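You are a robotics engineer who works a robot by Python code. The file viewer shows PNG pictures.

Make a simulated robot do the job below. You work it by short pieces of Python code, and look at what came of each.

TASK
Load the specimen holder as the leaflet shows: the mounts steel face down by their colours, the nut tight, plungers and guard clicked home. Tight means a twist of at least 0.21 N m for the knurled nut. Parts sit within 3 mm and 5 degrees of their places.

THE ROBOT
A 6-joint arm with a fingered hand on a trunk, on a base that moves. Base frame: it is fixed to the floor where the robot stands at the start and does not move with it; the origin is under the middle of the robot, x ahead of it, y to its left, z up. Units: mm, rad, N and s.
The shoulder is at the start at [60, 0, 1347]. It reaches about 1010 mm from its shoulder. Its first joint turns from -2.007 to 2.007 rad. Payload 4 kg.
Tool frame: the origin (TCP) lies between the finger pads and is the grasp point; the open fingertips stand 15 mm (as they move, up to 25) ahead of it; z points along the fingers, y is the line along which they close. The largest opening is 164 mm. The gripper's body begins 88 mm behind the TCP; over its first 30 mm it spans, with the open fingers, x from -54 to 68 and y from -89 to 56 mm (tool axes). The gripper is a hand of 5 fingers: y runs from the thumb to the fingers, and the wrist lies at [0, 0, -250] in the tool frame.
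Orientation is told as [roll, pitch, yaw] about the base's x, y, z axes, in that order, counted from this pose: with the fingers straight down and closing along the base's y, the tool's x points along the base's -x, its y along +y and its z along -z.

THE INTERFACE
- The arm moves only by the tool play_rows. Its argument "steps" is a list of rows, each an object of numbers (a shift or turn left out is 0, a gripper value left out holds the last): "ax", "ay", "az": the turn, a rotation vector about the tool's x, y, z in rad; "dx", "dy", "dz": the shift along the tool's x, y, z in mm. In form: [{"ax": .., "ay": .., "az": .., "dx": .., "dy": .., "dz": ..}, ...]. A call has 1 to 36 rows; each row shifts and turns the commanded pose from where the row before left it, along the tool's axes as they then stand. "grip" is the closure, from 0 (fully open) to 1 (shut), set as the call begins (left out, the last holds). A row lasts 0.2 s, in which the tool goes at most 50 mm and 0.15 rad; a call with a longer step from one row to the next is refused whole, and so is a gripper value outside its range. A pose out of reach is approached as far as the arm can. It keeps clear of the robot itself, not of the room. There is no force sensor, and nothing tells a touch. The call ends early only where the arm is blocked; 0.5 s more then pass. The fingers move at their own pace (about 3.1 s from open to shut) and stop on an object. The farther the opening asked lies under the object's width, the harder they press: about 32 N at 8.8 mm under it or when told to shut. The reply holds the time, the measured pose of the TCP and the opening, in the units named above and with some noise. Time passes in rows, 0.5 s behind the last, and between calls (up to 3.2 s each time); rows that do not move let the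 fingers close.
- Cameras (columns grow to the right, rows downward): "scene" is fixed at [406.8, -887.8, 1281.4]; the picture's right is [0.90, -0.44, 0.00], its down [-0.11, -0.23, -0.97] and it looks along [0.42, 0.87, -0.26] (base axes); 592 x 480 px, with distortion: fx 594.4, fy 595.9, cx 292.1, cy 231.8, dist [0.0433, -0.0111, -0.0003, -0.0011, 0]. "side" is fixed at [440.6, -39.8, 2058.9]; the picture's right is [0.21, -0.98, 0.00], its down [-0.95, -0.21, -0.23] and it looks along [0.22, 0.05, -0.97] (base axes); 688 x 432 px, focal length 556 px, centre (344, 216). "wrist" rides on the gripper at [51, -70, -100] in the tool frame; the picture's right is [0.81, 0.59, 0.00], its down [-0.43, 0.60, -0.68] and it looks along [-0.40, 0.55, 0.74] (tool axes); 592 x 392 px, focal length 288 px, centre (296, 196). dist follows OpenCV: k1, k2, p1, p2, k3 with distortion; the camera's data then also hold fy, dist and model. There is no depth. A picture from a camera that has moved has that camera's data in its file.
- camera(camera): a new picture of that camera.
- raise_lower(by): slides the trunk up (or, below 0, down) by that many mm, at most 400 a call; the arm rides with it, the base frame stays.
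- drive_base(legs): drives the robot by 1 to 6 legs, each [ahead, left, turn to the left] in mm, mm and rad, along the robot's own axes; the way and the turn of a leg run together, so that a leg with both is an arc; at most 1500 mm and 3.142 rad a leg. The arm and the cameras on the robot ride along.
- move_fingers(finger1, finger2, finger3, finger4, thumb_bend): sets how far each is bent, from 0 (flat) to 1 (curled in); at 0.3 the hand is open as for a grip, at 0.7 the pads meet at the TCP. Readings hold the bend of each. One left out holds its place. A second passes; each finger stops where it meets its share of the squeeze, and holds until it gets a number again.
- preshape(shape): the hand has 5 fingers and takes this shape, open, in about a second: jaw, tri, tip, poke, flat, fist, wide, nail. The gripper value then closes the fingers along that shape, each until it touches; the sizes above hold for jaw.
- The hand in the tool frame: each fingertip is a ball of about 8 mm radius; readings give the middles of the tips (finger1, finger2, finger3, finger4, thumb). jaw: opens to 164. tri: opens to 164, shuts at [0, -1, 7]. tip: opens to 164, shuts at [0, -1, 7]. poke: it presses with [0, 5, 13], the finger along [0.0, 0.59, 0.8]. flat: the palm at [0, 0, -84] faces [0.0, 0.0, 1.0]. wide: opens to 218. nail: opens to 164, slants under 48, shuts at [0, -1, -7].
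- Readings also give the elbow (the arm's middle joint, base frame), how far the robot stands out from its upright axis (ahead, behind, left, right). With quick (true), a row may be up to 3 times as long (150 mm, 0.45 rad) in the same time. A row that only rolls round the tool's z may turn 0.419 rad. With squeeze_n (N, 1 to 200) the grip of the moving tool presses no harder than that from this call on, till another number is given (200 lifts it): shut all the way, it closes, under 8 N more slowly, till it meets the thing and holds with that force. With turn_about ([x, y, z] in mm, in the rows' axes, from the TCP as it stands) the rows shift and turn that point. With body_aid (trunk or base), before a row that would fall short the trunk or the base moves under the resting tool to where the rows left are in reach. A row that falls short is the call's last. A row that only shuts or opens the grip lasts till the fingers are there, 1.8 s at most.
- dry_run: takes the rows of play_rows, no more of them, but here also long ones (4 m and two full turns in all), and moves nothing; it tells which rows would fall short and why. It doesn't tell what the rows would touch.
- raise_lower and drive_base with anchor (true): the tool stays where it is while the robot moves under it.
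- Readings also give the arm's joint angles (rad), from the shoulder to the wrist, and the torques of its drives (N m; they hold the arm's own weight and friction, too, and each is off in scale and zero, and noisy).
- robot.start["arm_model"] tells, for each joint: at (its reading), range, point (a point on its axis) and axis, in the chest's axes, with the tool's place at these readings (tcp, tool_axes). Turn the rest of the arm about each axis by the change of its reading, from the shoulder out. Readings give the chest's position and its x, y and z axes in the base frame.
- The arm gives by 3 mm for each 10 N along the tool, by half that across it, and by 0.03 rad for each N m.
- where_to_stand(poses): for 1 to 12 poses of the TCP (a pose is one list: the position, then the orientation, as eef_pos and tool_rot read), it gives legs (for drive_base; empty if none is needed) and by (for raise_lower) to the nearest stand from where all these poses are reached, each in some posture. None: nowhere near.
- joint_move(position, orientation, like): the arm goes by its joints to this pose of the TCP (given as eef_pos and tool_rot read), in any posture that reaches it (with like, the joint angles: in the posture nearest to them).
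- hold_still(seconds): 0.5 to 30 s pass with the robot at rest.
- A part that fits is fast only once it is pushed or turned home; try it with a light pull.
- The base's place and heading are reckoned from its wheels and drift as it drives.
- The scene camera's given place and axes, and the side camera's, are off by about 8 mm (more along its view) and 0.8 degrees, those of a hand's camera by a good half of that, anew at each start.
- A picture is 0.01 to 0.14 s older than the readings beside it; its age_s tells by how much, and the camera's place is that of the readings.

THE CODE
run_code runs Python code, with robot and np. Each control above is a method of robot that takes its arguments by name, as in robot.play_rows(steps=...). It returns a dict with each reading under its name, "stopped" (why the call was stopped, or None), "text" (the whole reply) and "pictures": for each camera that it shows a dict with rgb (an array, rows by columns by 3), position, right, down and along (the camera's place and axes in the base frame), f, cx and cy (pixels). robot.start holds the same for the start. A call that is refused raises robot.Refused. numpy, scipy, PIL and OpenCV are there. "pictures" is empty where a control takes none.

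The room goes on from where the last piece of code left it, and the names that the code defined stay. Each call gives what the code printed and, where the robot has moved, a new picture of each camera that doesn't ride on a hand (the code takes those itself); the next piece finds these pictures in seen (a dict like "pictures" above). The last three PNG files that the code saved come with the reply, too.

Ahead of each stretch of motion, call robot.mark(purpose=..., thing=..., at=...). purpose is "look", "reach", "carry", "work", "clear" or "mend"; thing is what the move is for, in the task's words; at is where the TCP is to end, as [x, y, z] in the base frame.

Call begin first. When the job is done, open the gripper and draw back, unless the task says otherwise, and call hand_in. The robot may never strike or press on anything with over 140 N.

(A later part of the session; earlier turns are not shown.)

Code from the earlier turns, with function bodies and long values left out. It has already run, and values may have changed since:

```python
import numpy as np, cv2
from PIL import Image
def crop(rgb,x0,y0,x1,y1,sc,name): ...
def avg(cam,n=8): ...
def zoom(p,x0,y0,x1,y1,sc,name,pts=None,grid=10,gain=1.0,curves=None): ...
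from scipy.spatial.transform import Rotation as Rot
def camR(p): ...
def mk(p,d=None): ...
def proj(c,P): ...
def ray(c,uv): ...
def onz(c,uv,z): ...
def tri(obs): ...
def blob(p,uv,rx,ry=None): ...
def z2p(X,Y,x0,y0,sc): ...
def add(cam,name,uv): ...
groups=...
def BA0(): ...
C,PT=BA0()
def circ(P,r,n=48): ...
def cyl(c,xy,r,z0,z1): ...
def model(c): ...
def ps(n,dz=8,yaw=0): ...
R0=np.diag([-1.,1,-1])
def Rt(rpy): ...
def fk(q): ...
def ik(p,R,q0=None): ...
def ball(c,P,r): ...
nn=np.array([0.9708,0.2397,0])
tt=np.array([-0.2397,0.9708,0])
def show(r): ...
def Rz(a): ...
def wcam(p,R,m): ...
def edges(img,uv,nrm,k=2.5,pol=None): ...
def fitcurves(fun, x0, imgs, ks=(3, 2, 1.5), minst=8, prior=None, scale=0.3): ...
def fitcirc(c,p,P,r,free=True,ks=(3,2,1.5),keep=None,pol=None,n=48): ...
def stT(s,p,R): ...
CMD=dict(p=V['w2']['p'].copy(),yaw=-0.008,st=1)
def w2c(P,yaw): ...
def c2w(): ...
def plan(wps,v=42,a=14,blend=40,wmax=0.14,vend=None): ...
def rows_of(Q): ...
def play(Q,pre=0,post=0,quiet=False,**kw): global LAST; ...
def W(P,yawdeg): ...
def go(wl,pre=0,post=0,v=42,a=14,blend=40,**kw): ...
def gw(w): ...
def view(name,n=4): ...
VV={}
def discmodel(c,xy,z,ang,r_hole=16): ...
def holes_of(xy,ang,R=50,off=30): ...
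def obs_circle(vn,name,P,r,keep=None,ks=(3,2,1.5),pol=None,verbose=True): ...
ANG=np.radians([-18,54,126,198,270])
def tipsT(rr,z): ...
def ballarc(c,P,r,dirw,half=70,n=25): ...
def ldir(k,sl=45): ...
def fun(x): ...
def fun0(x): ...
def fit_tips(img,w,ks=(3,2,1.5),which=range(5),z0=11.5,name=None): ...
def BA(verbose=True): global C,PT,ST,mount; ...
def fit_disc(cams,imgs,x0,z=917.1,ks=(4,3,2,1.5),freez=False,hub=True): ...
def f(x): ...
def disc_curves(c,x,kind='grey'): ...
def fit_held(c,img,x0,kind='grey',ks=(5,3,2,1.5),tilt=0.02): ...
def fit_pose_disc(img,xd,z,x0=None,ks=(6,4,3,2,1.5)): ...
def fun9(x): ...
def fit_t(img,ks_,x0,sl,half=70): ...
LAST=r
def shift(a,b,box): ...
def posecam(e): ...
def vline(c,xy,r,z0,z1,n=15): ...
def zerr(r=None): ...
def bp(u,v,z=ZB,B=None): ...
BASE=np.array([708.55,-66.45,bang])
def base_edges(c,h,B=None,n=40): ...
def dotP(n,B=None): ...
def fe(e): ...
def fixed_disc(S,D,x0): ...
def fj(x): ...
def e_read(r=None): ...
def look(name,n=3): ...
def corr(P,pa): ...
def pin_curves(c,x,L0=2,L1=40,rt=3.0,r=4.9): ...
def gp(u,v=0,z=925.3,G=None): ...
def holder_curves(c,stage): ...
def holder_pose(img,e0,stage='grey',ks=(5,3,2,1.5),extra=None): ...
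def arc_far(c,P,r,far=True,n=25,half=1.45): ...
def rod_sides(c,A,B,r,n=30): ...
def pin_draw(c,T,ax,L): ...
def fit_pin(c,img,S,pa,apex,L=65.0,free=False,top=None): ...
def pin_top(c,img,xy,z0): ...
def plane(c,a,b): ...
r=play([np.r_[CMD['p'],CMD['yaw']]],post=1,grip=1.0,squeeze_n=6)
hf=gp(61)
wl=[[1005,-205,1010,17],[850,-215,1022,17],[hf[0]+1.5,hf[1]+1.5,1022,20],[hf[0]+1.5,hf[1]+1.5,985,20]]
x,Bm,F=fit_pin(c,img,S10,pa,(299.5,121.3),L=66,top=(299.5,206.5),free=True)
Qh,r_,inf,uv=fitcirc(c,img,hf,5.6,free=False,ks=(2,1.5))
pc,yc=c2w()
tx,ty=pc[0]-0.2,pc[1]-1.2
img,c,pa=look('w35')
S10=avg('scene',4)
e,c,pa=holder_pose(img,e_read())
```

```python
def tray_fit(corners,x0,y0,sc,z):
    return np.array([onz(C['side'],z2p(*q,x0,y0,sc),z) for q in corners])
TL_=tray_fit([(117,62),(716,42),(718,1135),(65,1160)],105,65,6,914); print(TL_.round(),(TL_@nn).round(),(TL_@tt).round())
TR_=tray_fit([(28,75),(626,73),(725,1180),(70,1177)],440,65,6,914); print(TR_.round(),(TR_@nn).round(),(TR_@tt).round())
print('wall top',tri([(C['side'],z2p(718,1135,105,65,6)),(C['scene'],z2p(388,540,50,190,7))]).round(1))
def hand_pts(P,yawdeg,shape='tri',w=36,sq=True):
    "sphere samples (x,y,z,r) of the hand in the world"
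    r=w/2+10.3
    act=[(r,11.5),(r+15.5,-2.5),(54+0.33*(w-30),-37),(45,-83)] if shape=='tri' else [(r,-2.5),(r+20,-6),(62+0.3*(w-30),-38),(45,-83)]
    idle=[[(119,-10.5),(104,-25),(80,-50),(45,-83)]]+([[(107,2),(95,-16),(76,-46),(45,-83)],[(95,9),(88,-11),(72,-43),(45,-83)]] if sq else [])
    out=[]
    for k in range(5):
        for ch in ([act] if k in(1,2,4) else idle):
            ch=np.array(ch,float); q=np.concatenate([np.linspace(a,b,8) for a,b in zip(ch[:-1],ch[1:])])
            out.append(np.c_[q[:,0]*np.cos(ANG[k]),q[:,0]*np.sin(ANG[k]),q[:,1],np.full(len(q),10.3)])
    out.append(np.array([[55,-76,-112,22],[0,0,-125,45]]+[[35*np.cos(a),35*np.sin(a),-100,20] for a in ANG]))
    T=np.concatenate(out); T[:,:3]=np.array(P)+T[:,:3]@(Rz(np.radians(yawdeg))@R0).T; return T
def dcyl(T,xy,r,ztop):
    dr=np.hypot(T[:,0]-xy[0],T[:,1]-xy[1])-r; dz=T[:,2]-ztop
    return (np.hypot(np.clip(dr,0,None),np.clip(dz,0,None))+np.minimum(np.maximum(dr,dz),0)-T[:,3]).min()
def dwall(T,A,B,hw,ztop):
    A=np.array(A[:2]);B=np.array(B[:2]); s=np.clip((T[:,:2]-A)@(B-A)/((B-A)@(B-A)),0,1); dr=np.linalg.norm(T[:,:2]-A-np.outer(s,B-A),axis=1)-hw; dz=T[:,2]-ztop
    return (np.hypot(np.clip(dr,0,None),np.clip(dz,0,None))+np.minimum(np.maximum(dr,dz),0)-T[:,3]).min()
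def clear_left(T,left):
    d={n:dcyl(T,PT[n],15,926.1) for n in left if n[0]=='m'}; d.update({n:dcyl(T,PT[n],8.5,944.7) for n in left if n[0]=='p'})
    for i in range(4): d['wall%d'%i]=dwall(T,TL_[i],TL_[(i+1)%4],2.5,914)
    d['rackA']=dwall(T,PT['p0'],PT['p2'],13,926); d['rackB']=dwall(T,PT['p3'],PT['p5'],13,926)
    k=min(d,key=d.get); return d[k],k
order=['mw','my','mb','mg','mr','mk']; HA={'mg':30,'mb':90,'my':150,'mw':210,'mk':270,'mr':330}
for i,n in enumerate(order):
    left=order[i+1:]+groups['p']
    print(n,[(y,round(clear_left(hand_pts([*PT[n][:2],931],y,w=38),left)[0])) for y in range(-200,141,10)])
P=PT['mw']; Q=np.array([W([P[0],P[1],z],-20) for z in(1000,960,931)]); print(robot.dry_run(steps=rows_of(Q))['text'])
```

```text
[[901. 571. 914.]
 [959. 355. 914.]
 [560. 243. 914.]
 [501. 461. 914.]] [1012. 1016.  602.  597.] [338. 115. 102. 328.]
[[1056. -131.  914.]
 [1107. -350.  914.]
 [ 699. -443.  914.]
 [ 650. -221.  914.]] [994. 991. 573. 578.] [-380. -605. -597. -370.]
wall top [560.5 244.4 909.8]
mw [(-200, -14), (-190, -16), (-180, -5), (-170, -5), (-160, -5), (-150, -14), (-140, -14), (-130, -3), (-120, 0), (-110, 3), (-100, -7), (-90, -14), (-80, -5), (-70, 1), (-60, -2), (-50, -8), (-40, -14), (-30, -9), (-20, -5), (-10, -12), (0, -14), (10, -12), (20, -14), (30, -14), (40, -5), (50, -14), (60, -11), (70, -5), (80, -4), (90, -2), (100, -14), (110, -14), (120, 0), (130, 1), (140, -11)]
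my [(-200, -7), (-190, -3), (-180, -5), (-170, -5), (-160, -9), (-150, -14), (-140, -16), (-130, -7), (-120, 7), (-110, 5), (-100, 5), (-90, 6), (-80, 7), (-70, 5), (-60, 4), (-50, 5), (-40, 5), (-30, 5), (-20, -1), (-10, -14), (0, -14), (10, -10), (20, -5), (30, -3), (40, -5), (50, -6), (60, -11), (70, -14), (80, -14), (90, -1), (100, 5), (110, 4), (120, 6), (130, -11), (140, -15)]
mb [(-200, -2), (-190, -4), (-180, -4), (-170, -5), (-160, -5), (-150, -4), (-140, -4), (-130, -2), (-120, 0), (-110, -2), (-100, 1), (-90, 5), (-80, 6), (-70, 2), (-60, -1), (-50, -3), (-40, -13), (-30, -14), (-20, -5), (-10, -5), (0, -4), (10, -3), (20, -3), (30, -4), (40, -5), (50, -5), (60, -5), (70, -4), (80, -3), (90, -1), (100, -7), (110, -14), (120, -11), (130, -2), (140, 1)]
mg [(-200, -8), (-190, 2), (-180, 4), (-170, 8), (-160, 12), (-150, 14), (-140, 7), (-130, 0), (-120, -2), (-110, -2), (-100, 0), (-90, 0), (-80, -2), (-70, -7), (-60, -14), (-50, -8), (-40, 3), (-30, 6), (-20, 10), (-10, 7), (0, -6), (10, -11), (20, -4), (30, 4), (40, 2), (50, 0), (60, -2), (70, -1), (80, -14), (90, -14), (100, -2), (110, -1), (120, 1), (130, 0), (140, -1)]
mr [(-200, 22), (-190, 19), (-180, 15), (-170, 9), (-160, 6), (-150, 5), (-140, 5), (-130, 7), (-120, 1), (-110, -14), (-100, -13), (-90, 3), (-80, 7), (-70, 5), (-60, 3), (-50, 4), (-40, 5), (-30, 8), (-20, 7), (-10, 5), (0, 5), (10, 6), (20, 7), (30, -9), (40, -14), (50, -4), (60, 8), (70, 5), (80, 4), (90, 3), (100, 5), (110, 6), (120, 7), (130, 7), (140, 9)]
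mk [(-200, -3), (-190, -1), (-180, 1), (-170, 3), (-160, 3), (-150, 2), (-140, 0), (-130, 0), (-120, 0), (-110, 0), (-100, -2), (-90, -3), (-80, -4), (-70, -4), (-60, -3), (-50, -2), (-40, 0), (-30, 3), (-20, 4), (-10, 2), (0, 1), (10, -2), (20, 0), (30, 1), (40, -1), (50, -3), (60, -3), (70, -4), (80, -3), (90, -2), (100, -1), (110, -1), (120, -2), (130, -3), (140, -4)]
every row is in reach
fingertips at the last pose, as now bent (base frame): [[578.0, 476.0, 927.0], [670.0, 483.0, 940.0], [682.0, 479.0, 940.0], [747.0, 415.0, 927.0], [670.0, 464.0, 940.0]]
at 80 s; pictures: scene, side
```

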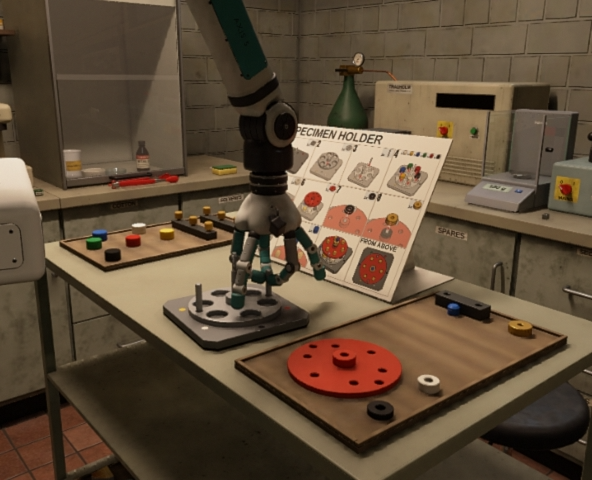

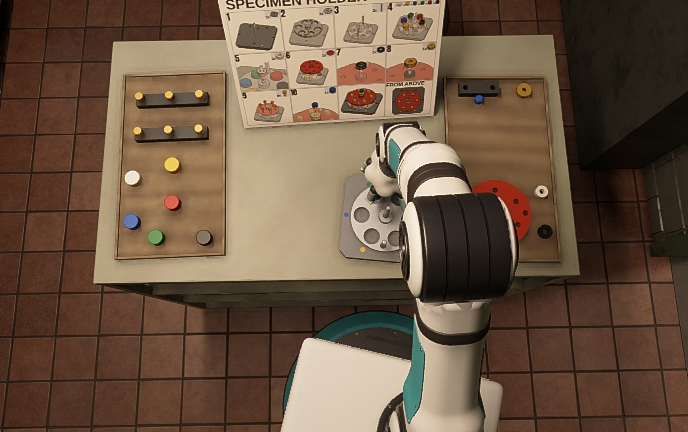

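```python
TL_=tray_fit([(117,62),(716,42),(718,1135),(65,1160)],105,65,6,911)
def clear_left(T,left):
    d={n:dcyl(T,PT[n],15,926.1) for n in left if n[0]=='m'}; d.update({n:dcyl(T,PT[n],8.5,944.7) for n in left if n[0]=='p'})
    for i in range(4): d['wall%d'%i]=dwall(T,TL_[i],TL_[(i+1)%4],2.5,911.5)
    d['rackA']=dwall(T,PT['p0'],PT['p2'],13,926); d['rackB']=dwall(T,PT['p3'],PT['p5'],13,926)
    k=min(d,key=d.get); return d[k],k
order=['mg','mb','my','mw','mk','mr']
def hole(n,z=925.3): a=np.radians(HA[n]); return gp(50*np.cos(a),50*np.sin(a),z)
GD=np.array([708.6,-66.6,np.radians(7.2)])
PY={'mg':-232.8,'mb':-172.8,'my':-112.8,'mw':-52.8,'mk':7.2,'mr':67.2}
def clear_holder(T,placed):
    d={n:dcyl(T,hole(n),15,934.3) for n in placed}; d['post']=dcyl(T,BASE,5,1006.3); d['hub']=dcyl(T,BASE,15,939.6)
    d['pinN']=dcyl(T,gp(-61),5,969.3); d['pinF']=dcyl(T,gp(61),5,969.3); d['disc']=dcyl(T,BASE,73,925.3)
    return {k:round(v,1) for k,v in d.items() if v<8}
for i,n in enumerate(order):
    left=order[i+1:]+groups['p']
    print(n,[(y,round(clear_left(hand_pts([*PT[n][:2],931],y,w=38),left)[0])) for y in range(int(PY[n])//10*10-60,int(PY[n])//10*10+101,10) if -200<y<140])
    for dy in(-6,0,6): print('   place',dy,clear_holder(hand_pts(hole(n,947.5),PY[n]+dy,w=37),order[:i]))
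```

```text
mg [(-190, -1), (-180, 3), (-170, 9), (-160, 7), (-150, 13), (-140, 9)]
   place -6 {'hub': np.float64(1.2), 'disc': np.float64(0.4)}
   place 0 {'hub': np.float64(4.6), 'disc': np.float64(0.4)}
   place 6 {'hub': np.float64(1.0), 'disc': np.float64(0.4)}
mb [(-190, -12), (-180, -14), (-170, -6), (-160, -2), (-150, -2), (-140, -1), (-130, 1), (-120, 2), (-110, 0), (-100, 3), (-90, 12), (-80, 8)]
   place -6 {'mg': np.float64(2.9), 'hub': np.float64(1.1), 'disc': np.float64(0.4)}
   place 0 {'mg': np.float64(0.2), 'hub': np.float64(4.6), 'disc': np.float64(0.4)}
   place 6 {'mg': np.float64(-2.0), 'hub': np.float64(1.0), 'disc': np.float64(0.4)}
my [(-180, -5), (-170, -5), (-160, -9), (-150, -14), (-140, -16), (-130, -7), (-120, 7), (-110, 5), (-100, 5), (-90, -2), (-80, -14), (-70, -14), (-60, 0), (-50, 6), (-40, 5), (-30, 5), (-20, -1)]
   place -6 {'mb': np.float64(2.9), 'hub': np.float64(1.0), 'disc': np.float64(0.4)}
   place 0 {'mb': np.float64(0.2), 'hub': np.float64(4.6), 'disc': np.float64(0.4)}
   place 6 {'mb': np.float64(-2.0), 'hub': np.float64(1.2), 'disc': np.float64(0.4)}
mw [(-120, 2), (-110, 5), (-100, -7), (-90, -14), (-80, -5), (-70, 3), (-60, 1), (-50, -1), (-40, -2), (-30, -2), (-20, -2), (-10, -7), (0, -7), (10, -12), (20, -14), (30, -14), (40, -2)]
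   place -6 {'my': np.float64(2.9), 'hub': np.float64(1.1), 'disc': np.float64(0.4)}
   place 0 {'my': np.float64(0.2), 'hub': np.float64(4.6), 'disc': np.float64(0.4)}
   place 6 {'my': np.float64(-2.0), 'hub': np.float64(1.3), 'disc': np.float64(0.4)}
mk [(-60, -1), (-50, 0), (-40, 2), (-30, 4), (-20, 6), (-10, 4), (0, 2), (10, 0), (20, 2), (30, 2), (40, 0), (50, -1), (60, -1), (70, -14), (80, -13), (90, -1), (100, 1)]
   place -6 {'mw': np.float64(2.9), 'hub': np.float64(1.3), 'disc': np.float64(0.4)}
   place 0 {'mw': np.float64(0.2), 'hub': np.float64(4.8), 'disc': np.float64(0.4)}
   place 6 {'mw': np.float64(-2.0), 'hub': np.float64(1.3), 'disc': np.float64(0.4)}
mr [(0, 8), (10, 8), (20, 11), (30, 17), (40, 19), (50, 17), (60, 10), (70, 7), (80, 5), (90, 4), (100, 6), (110, 8), (120, 9), (130, 10)]
   place -6 {'mg': np.float64(-2.0), 'mk': np.float64(2.9), 'hub': np.float64(1.3), 'disc': np.float64(0.4)}
   place 0 {'mg': np.float64(0.2), 'mk': np.float64(0.2), 'hub': np.float64(4.7), 'disc': np.float64(0.4)}
   place 6 {'mg': np.float64(2.9), 'mk': np.float64(-2.0), 'hub': np.float64(1.2), 'disc': np.float64(0.4)}
at 80 s; pictures: none, as the robot has not moved
```

```python
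robot.mark(purpose='clear',thing='second guide pin',at=[770,-59,1040])
pc,yc=c2w()
r=robot.preshape(shape='tri'); LAST=r; print(r['fingertips'],r['grip_width'],r['joint torques'],r['stopped'])
P=PT['mg']; robot.mark(purpose='reach',thing='green mount',at=[float(P[0]),float(P[1]),931])
wl=[[pc[0],pc[1],1046,20],[640,200,1046,-80],[P[0],P[1],1000,-150],[P[0],P[1],962,-150]]
Q=plan([W(w[:3],w[3]) for w in wl],v=46,a=12,blend=[10,60,25],wmax=0.148); print(len(Q),robot.dry_run(steps=rows_of(Q))['text'])
r=play(Q,grip=gw(40),squeeze_n=6); print(r['fingertips'],r['joint angles'])
img,c,pa=look('w36'); print(pa)
cv=[]
for n in groups['m']: cv+=cyl(c,PT[n],15,906.6,926.1)
zoom(img,0,0,592,392,2.5,'a.png',grid=50,gain=1.3,curves=cv)
S11=avg('scene',4); zoom(S11,20,140,180,280,8,'b.png',gain=1.5)
```

```text
[[111.5, -36.0, -8.7], [50.0, 70.8, 8.1], [-50.8, 70.0, 7.9], [-110.7, -36.0, -8.7], [-0.2, -88.3, 7.5]] 159.8 [0.34, -18.17, 0.56, -5.02, -0.12, -0.06, 0.18] None
27 every row is in reach
fingertips at the last pose, as now bent (base frame): [[639.0, 474.0, 972.0], [640.0, 352.0, 955.0], [552.0, 301.0, 955.0], [448.0, 363.0, 971.0], [517.0, 463.0, 956.0]]
t 86.7 rows 27 cmd(w) [561.9 390.4 962. ] -150.0 read-cmd [-2.6  0.9  2. ] [ 0.003 -0.004] 0.006 w 40.8 tq [0.27, -25.12, 0.48, -7.15, -0.03, -0.24, 0.15]
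[[112.5, -36.1, -10.5], [15.2, 21.4, 5.3], [-15.9, 21.9, 6.7], [-112.7, -37.4, -11.8], [0.0, -27.8, 6.3]] [-1.196, 0.894, 0.0, 1.417, 0.0, 0.833, 2.232]
[560.63520578 390.78452435 962.74755096]
at 87 s; pictures: scene, side, a.png, b.png
```

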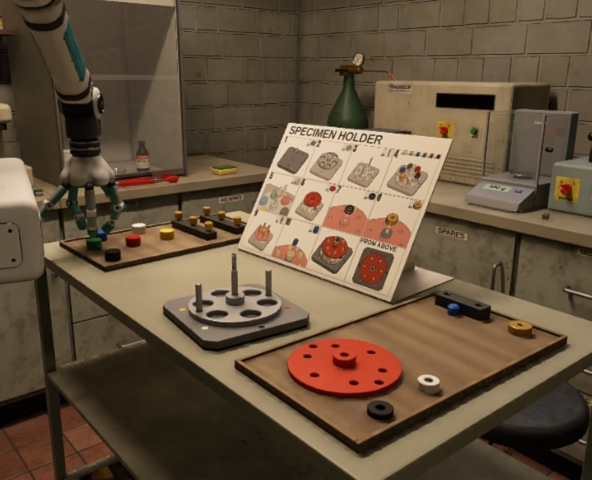

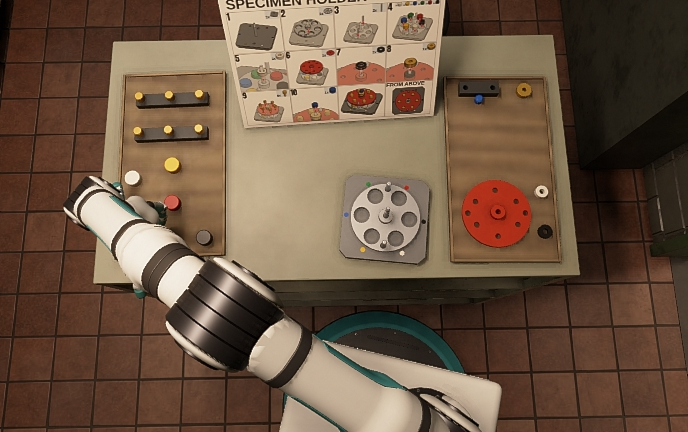

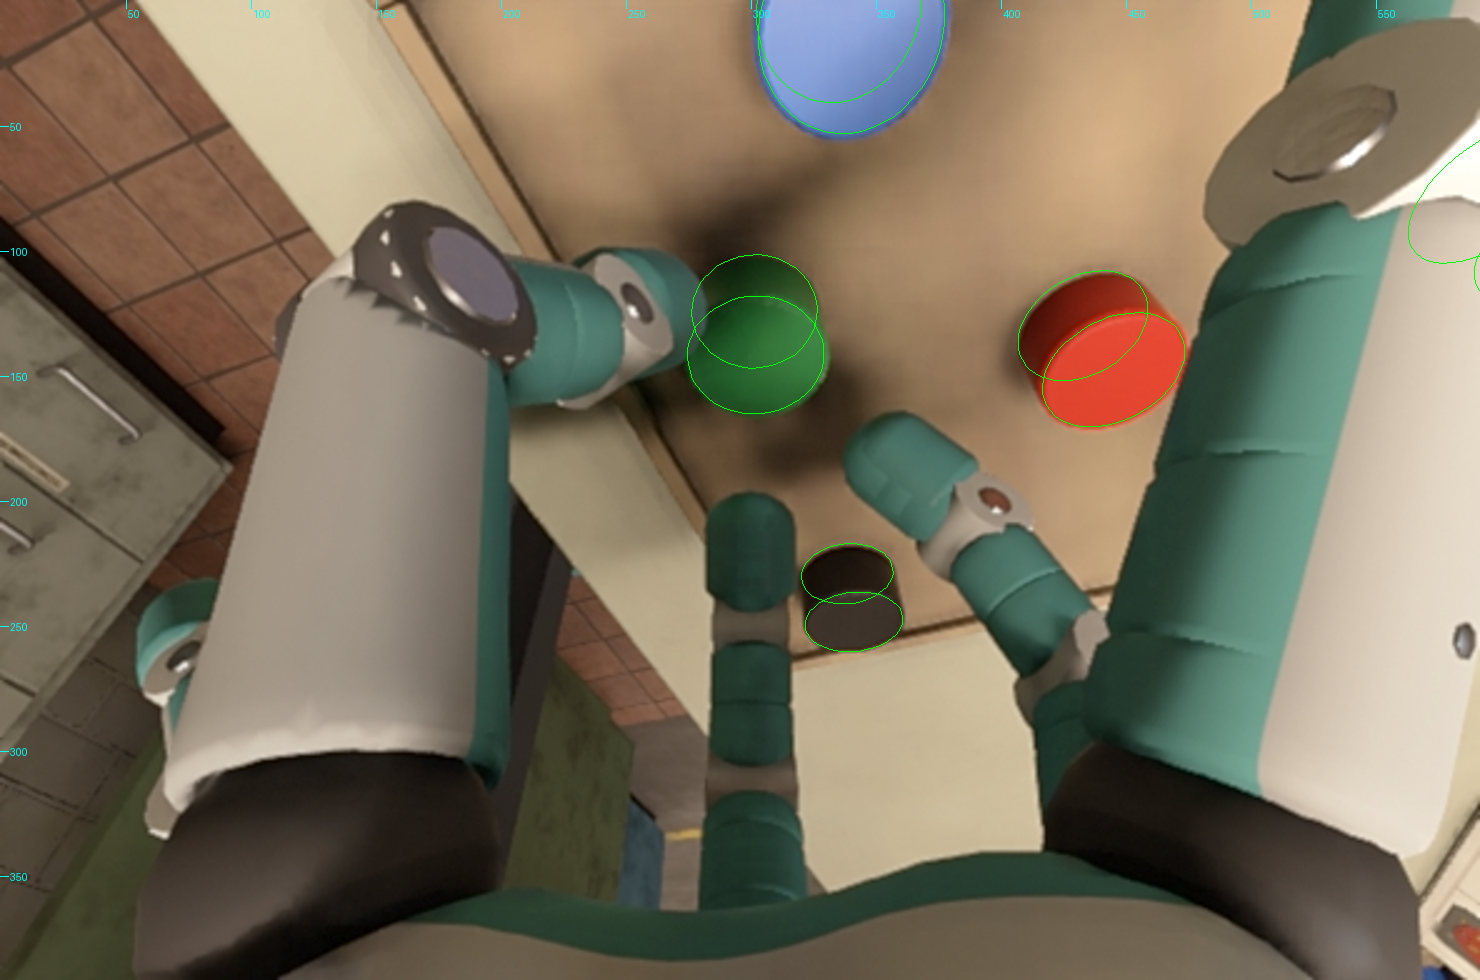

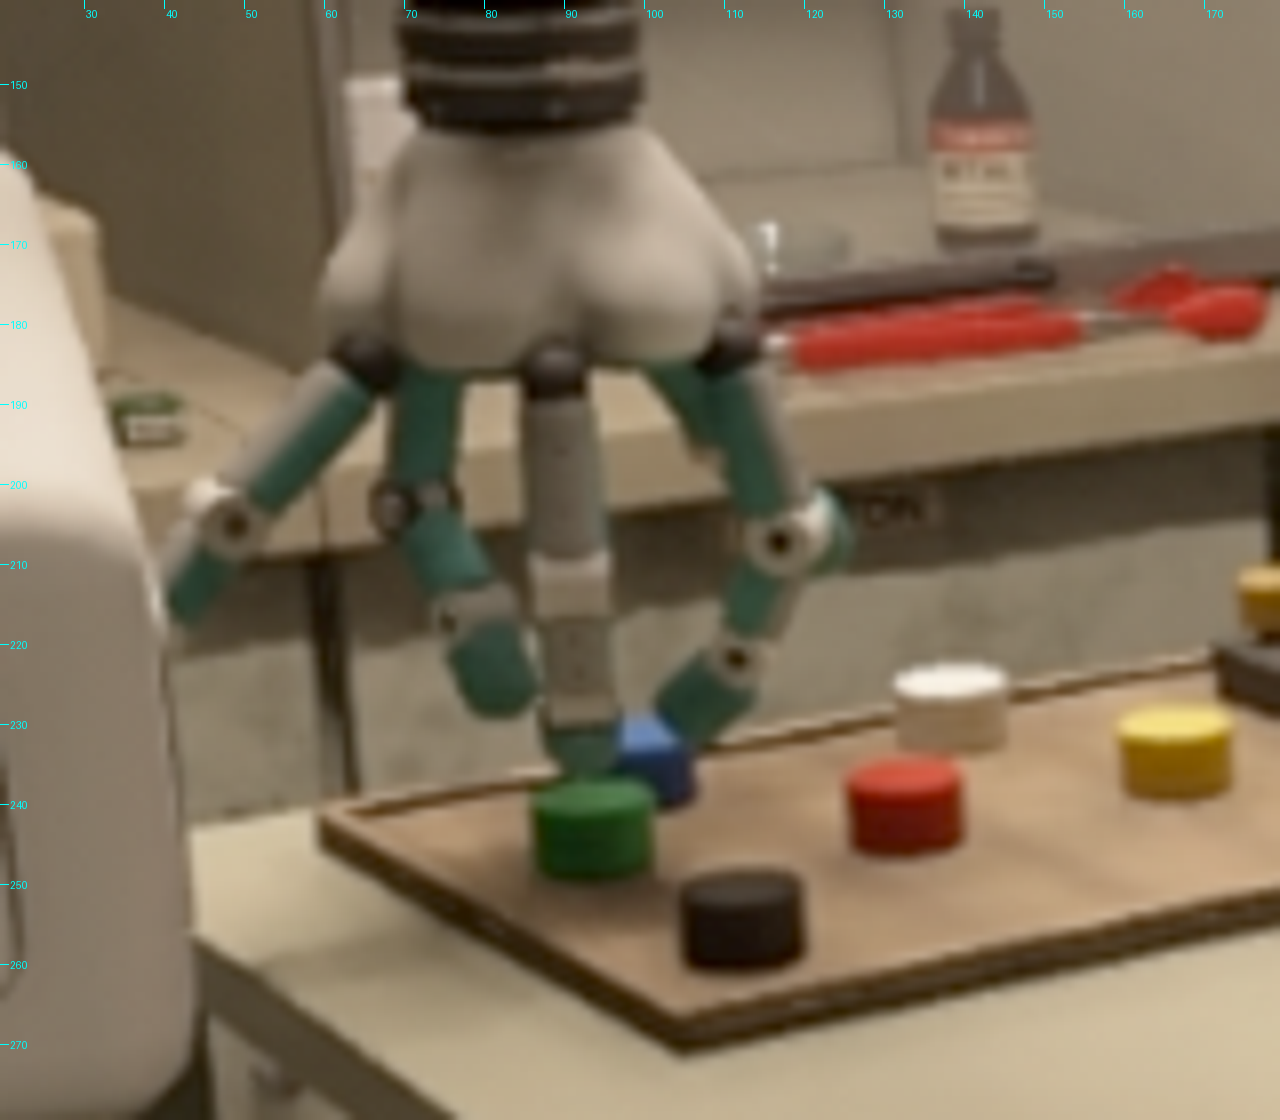

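```python
def cyl_sil(c,xy,r,z0,z1,ch=0.8,top=False):
    A=np.array([xy[0],xy[1],z0+ch]); B=np.array([xy[0],xy[1],z1-ch])
    L=[arc_far(c,B,r,True,40,1.55),arc_far(c,A,r,False,40,1.55)]+vline(c,xy,r,z0+ch+1,z1-ch-1,10)
    if top: L.append(arc_far(c,np.array([xy[0],xy[1],z1-ch/2]),r-ch/2,False,40,1.5))
    return L
vis=['mg','mb','mr','mk']; e0=e_read()
def f(x):
    c=posecam(x[:6]); L=[]
    for i,n in enumerate(vis): L+=[(0,u,None,None) for u in cyl_sil(c,PT[n][:2]+x[8+2*i:10+2*i],x[6],x[7],926.1,top=True)]
    return L
x,inf=fitcurves(f,np.r_[e0,15,906.6,np.zeros(8)],[img],ks=(4,3,2,1.5),minst=6,prior=lambda y:np.r_[(y[:6]-e0)/[2,2,1.5,.002,.002,.006],y[8:]/0.3]); print(x.round(3),e0.round(2),inf['med'])
zoom(img,260,0,500,275,4.5,'a.png',gain=1.6,curves=[l[1] for l in f(x)])
print(fit_t(img,(1,2,4),[11,30,10.3],48,70)[0])
```

```text
[-1.57900e+00  7.41000e-01  6.02000e-01 -2.00000e-03  1.00000e-03
  6.00000e-03  1.57050e+01  9.07045e+02  5.50000e-02 -2.52000e-01
 -5.00000e-02  4.10000e-02  2.21000e-01 -6.50000e-02 -3.00000e-02
  3.70000e-02] [-1.22  0.43  0.75 -0.    0.    0.  ] 0.19
[11.51648994 30.86987537 10.45489674]
at 87 s; pictures: a.png
```

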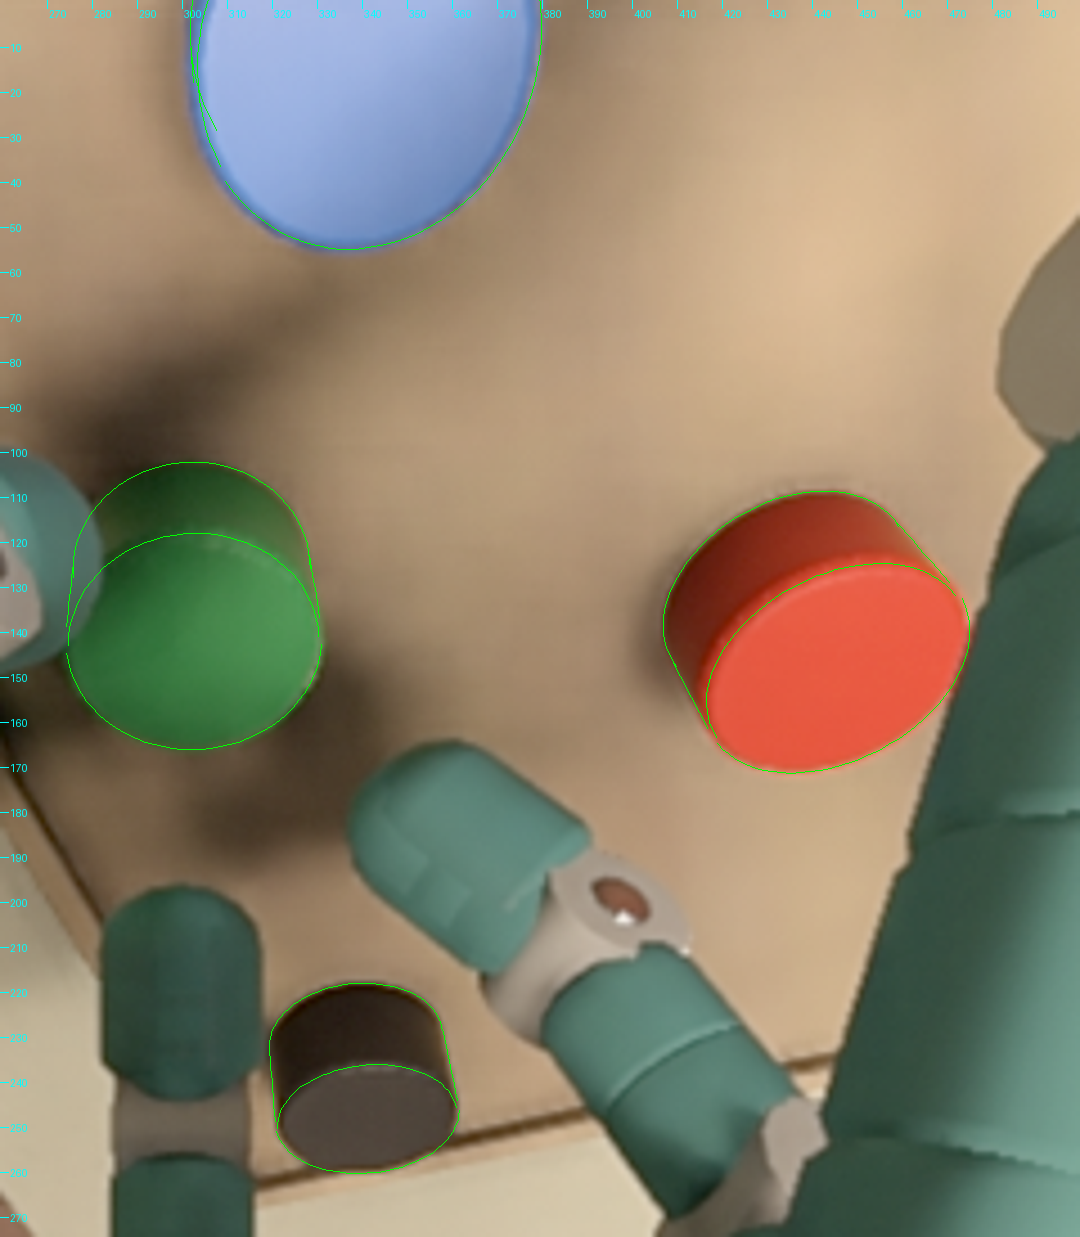

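```python
RM=15.7
go([[562.8,389.8,955,-150],[562.8,389.8,930.5,-150]],v=12,a=6,blend=3,grip=gw(38))
r=play([np.r_[CMD['p'],CMD['yaw']]],post=1,grip=1.0,squeeze_n=6); print(r['fingertips'],r['bend'])
img,c,pa=look('w37',2); print(pa)
zoom(img,210,80,400,250,4,'t1.png',gain=1.5,curves=cyl_sil(c,PT['mg'],RM,907,926.1,top=True))
robot.mark(purpose='carry',thing='green mount',at=[float(v) for v in hole('mg',946)])
pc,yc=c2w()
go([[pc[0],pc[1],958,-150]],v=10,a=6); print(LAST['fingertips'],LAST['bend'])
img,c,pa=look('w38',2)
def fit_mount(c,img,pa,dz0=-4.5,x0=None,S=None):
    def cur(c,x):
        M=Rot.from_rotvec([x[3],x[4],0]).as_matrix(); cc=dict(c); cc['R']=M.T@c['R']; cc['t']=M.T@(c['t']-x[:3])
        return cyl_sil(cc,[0,0],RM,-19.1,0,top=True)
    f=lambda x:[(0,u,None,None) for u in cur(c,x)]+([(1,u,None,None) for u in cur(C['scene'],x)] if S is not None else [])
    x0=np.r_[pa+[0,0,dz0],0,0] if x0 is None else x0
    x,inf=fitcurves(f,x0,[img]+([S] if S is not None else []),ks=(5,3,2,1.5),minst=5,prior=lambda y:np.r_[y[3:]/0.03,(y[:3]-x0[:3])/4])
    ax=Rot.from_rotvec([x[3],x[4],0]).as_matrix()[:,2]; Bm=x[:3]-19.1*ax
    print('mount top rel',(x[:3]-pa).round(2),'tilt',x[3:].round(3),'bottom rel',(Bm-pa).round(2),inf['med']); return x,Bm,f(x)
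x,Bm,F=fit_mount(c,img,pa)
zoom(img,210,80,400,250,4,'t2.png',gain=1.5,curves=[l[1] for l in F])
Image.fromarray(np.hstack([np.array(Image.open(n)) for n in('t1.png','t2.png')])).save('a.png')
S11=avg('scene',4); zoom(S11,40,170,160,270,10,'b.png',gain=1.5)
```

```text
t 88.2 rows 5 cmd(w) [562.8 389.8 930.5] -150.0 read-cmd [-4.4 -1.1  0.8] [ 0.003 -0.004] 0.007 w 36.8 tq [0.39, -25.2, 0.46, -6.8, -0.06, -0.22, 0.16]
t 89.7 rows 2 cmd(w) [562.8 389.8 930.5] -150.0 read-cmd [-4.4 -1.5  0.3] [ 0.003 -0.004] 0.007 w 27.1 tq [0.24, -25.23, 0.55, -7.11, -0.09, -0.12, 0.17]
[[99.8, -33.6, 0.2], [13.0, 18.3, 6.1], [-11.5, 17.0, 6.3], [-100.9, -32.9, -1.2], [0.8, -22.4, 6.9]] [0.16, 0.63, 0.64, 0.17, 0.63]
[559.84229906 387.776161   929.54790879]
t 91.1 rows 5 cmd(w) [562.8 389.8 958. ] -150.0 read-cmd [-3.3  0.9  1.2] [ 0.003 -0.004] 0.007 w 26.4 tq [0.4, -24.76, 0.64, -7.25, -0.07, -0.12, 0.17]
[[96.7, -30.9, 1.4], [14.0, 18.6, 8.0], [-11.6, 16.2, 6.6], [-96.0, -32.5, 1.1], [0.8, -22.4, 6.9]] [0.21, 0.63, 0.64, 0.21, 0.63]
mount top rel [ 1.47  1.68 -2.16] tilt [0.006 0.005] bottom rel [  1.38   1.78 -21.26] 0.26
at 91 s; pictures: scene, side, t2.png, a.png, b.png
```

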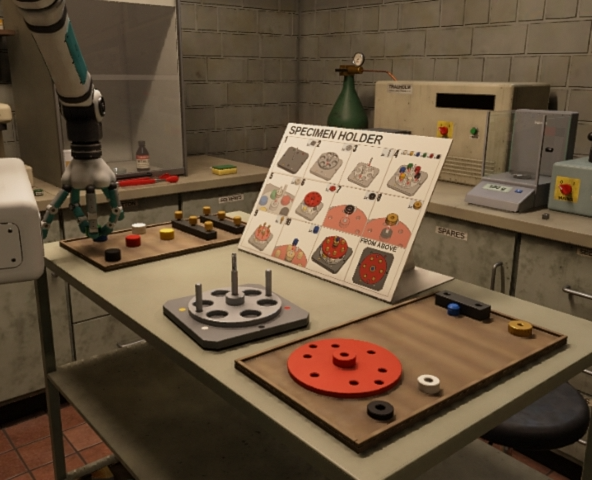

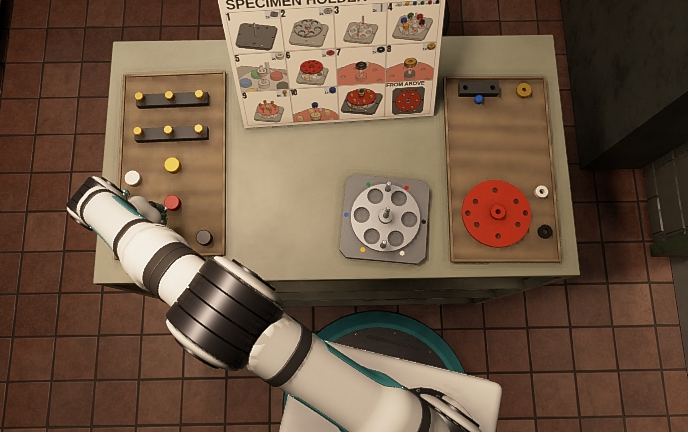

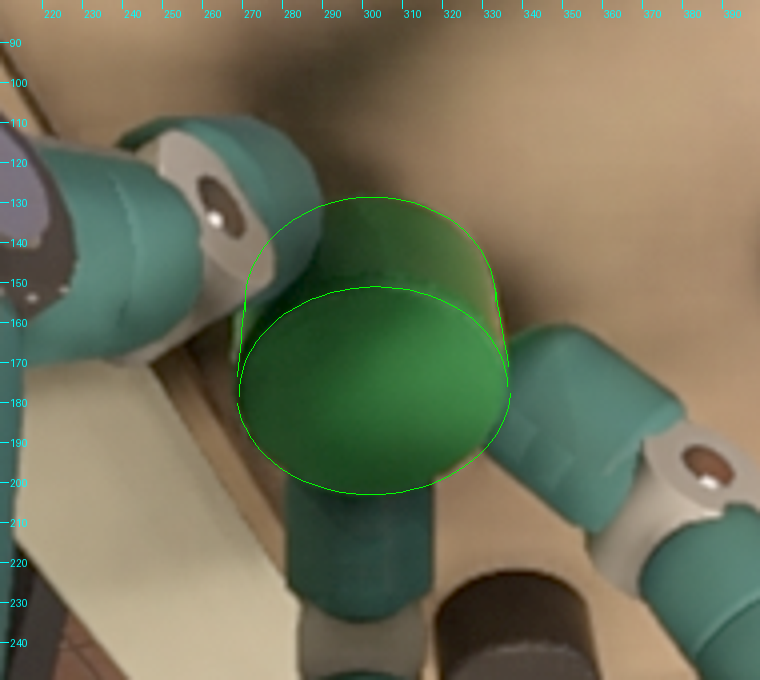

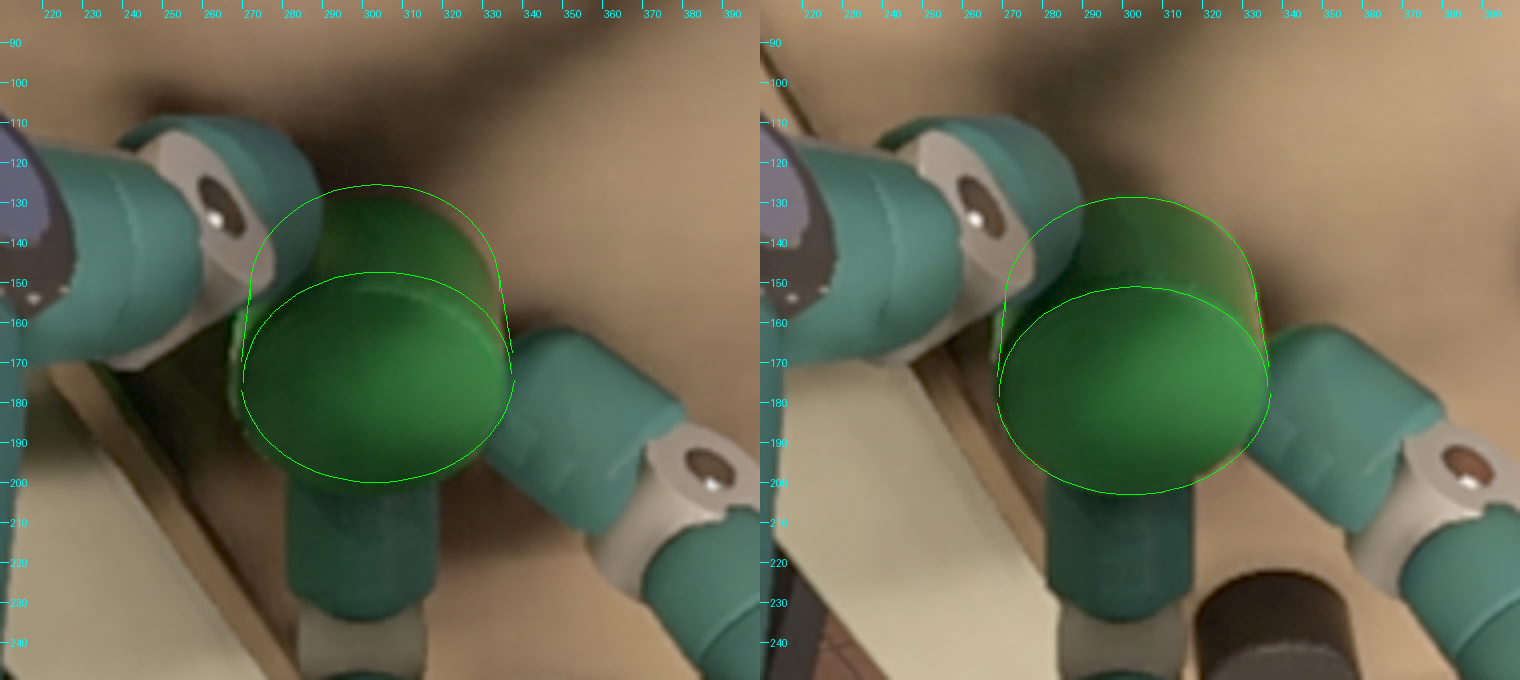

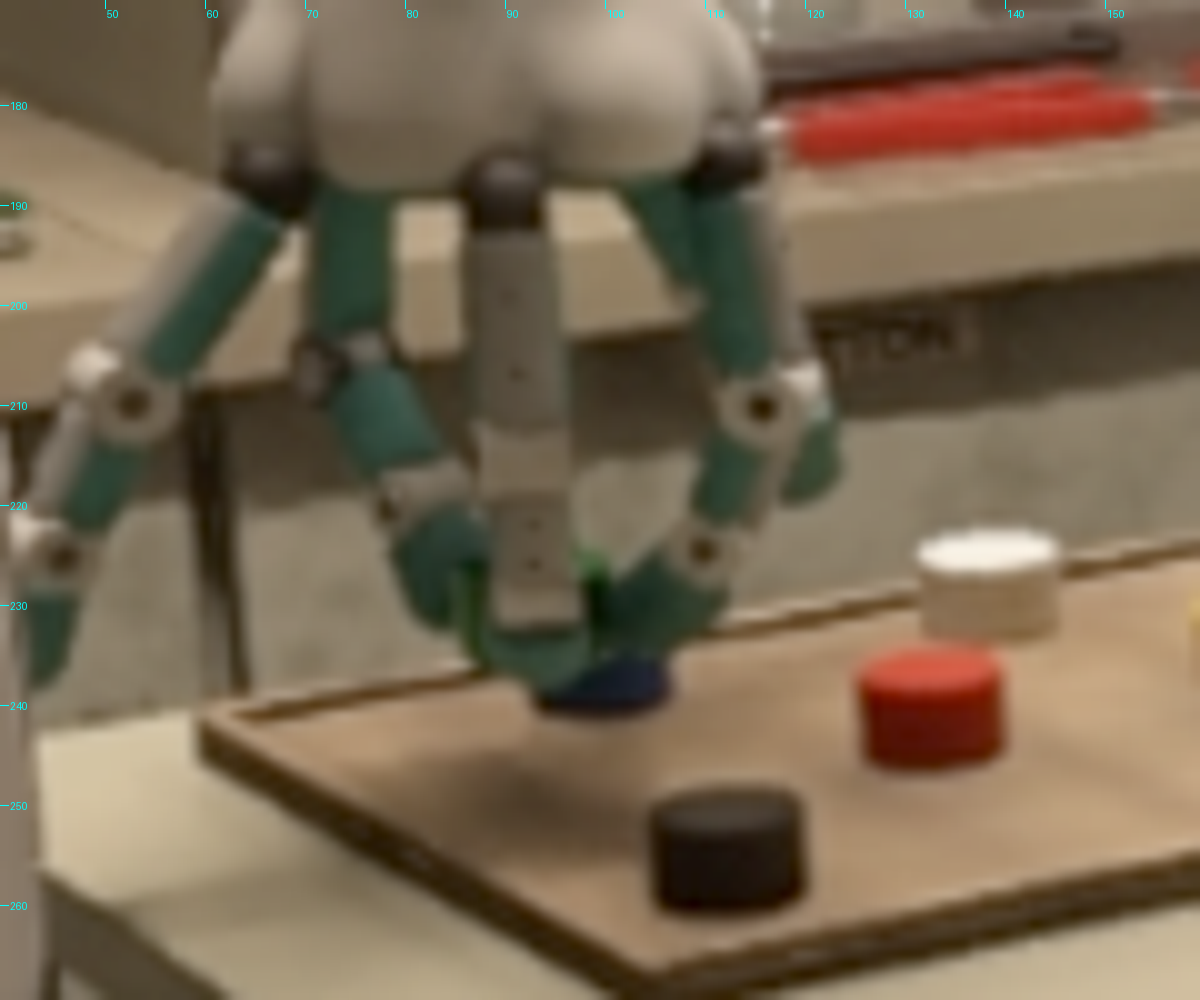

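```python
def to_hole(n,off,yaw0,yaw1,zh,via,EH=np.array([-1.3,-0.3,0.8])):
    pc,yc=c2w(); o=(Rz(np.radians(yaw1-yaw0))@np.r_[off[:2],0])[:2]; t=hole(n)[:2]-o-EH[:2]
    ym=yaw0+(yaw1-yaw0)*0.8
    wl=[[pc[0],pc[1],pc[2]+25,yaw0],[via[0],via[1],1042,ym],[t[0],t[1],1042,yaw1],[t[0],t[1],zh-EH[2],yaw1]]
    Q=plan([W(w[:3],w[3]) for w in wl],v=46,a=9,blend=[15,50,10],wmax=0.148); d=robot.dry_run(steps=rows_of(Q))['text']; assert d.startswith('every'),d
    return play(Q)
to_hole('mg',np.array([1.3,1.2]),-150,-232.8,951.5,(725,110))
print(LAST['joint angles'],LAST['fingertips'])
img,c,pa=look('w39'); S11=avg('scene',4)
e,c,pa=holder_pose(img,e_read())
x,Bm,F=fit_mount(c,img,pa,x0=np.r_[pa+[1.35,-1.14,-2.9],0,0]); print('bottom-hole',(Bm-hole('mg')).round(2))
zoom(img,130,0,470,300,4.2,'a.png',gain=1.4,curves=holder_curves(c,'grey')+[l[1] for l in F])
zoom(S11,170,220,330,340,9,'b.png',gain=1.5)
```

```text
t 95.3 rows 19 cmd(w) [748.4 -34.9 950.7] -232.8 read-cmd [-1.7 -1.2  0.4] [0.006 0.002] 0.007 w 26.8 tq [0.6, -18.21, 0.53, -4.93, -0.06, -0.27, 0.13]
[-0.36, 0.576, 0.0, 2.086, -0.005, 0.483, 2.843] [[89.3, -28.9, 4.8], [14.0, 18.6, 8.0], [-11.6, 16.2, 6.6], [-89.3, -29.4, 5.0], [0.8, -22.4, 6.9]]
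pose e [-1.16 -0.55 -0.4 ] [-0.0064  0.0086  0.0042] read [-0.3 -1.7 -0.9] 0.4
mount top rel [ 2.41 -1.07 -1.12] tilt [-0.01  -0.014] bottom rel [  2.69  -1.27 -20.22] 0.2
bottom-hole [ 1.47 -0.38  4.78]
at 95 s; pictures: scene, side, a.png, b.png
```

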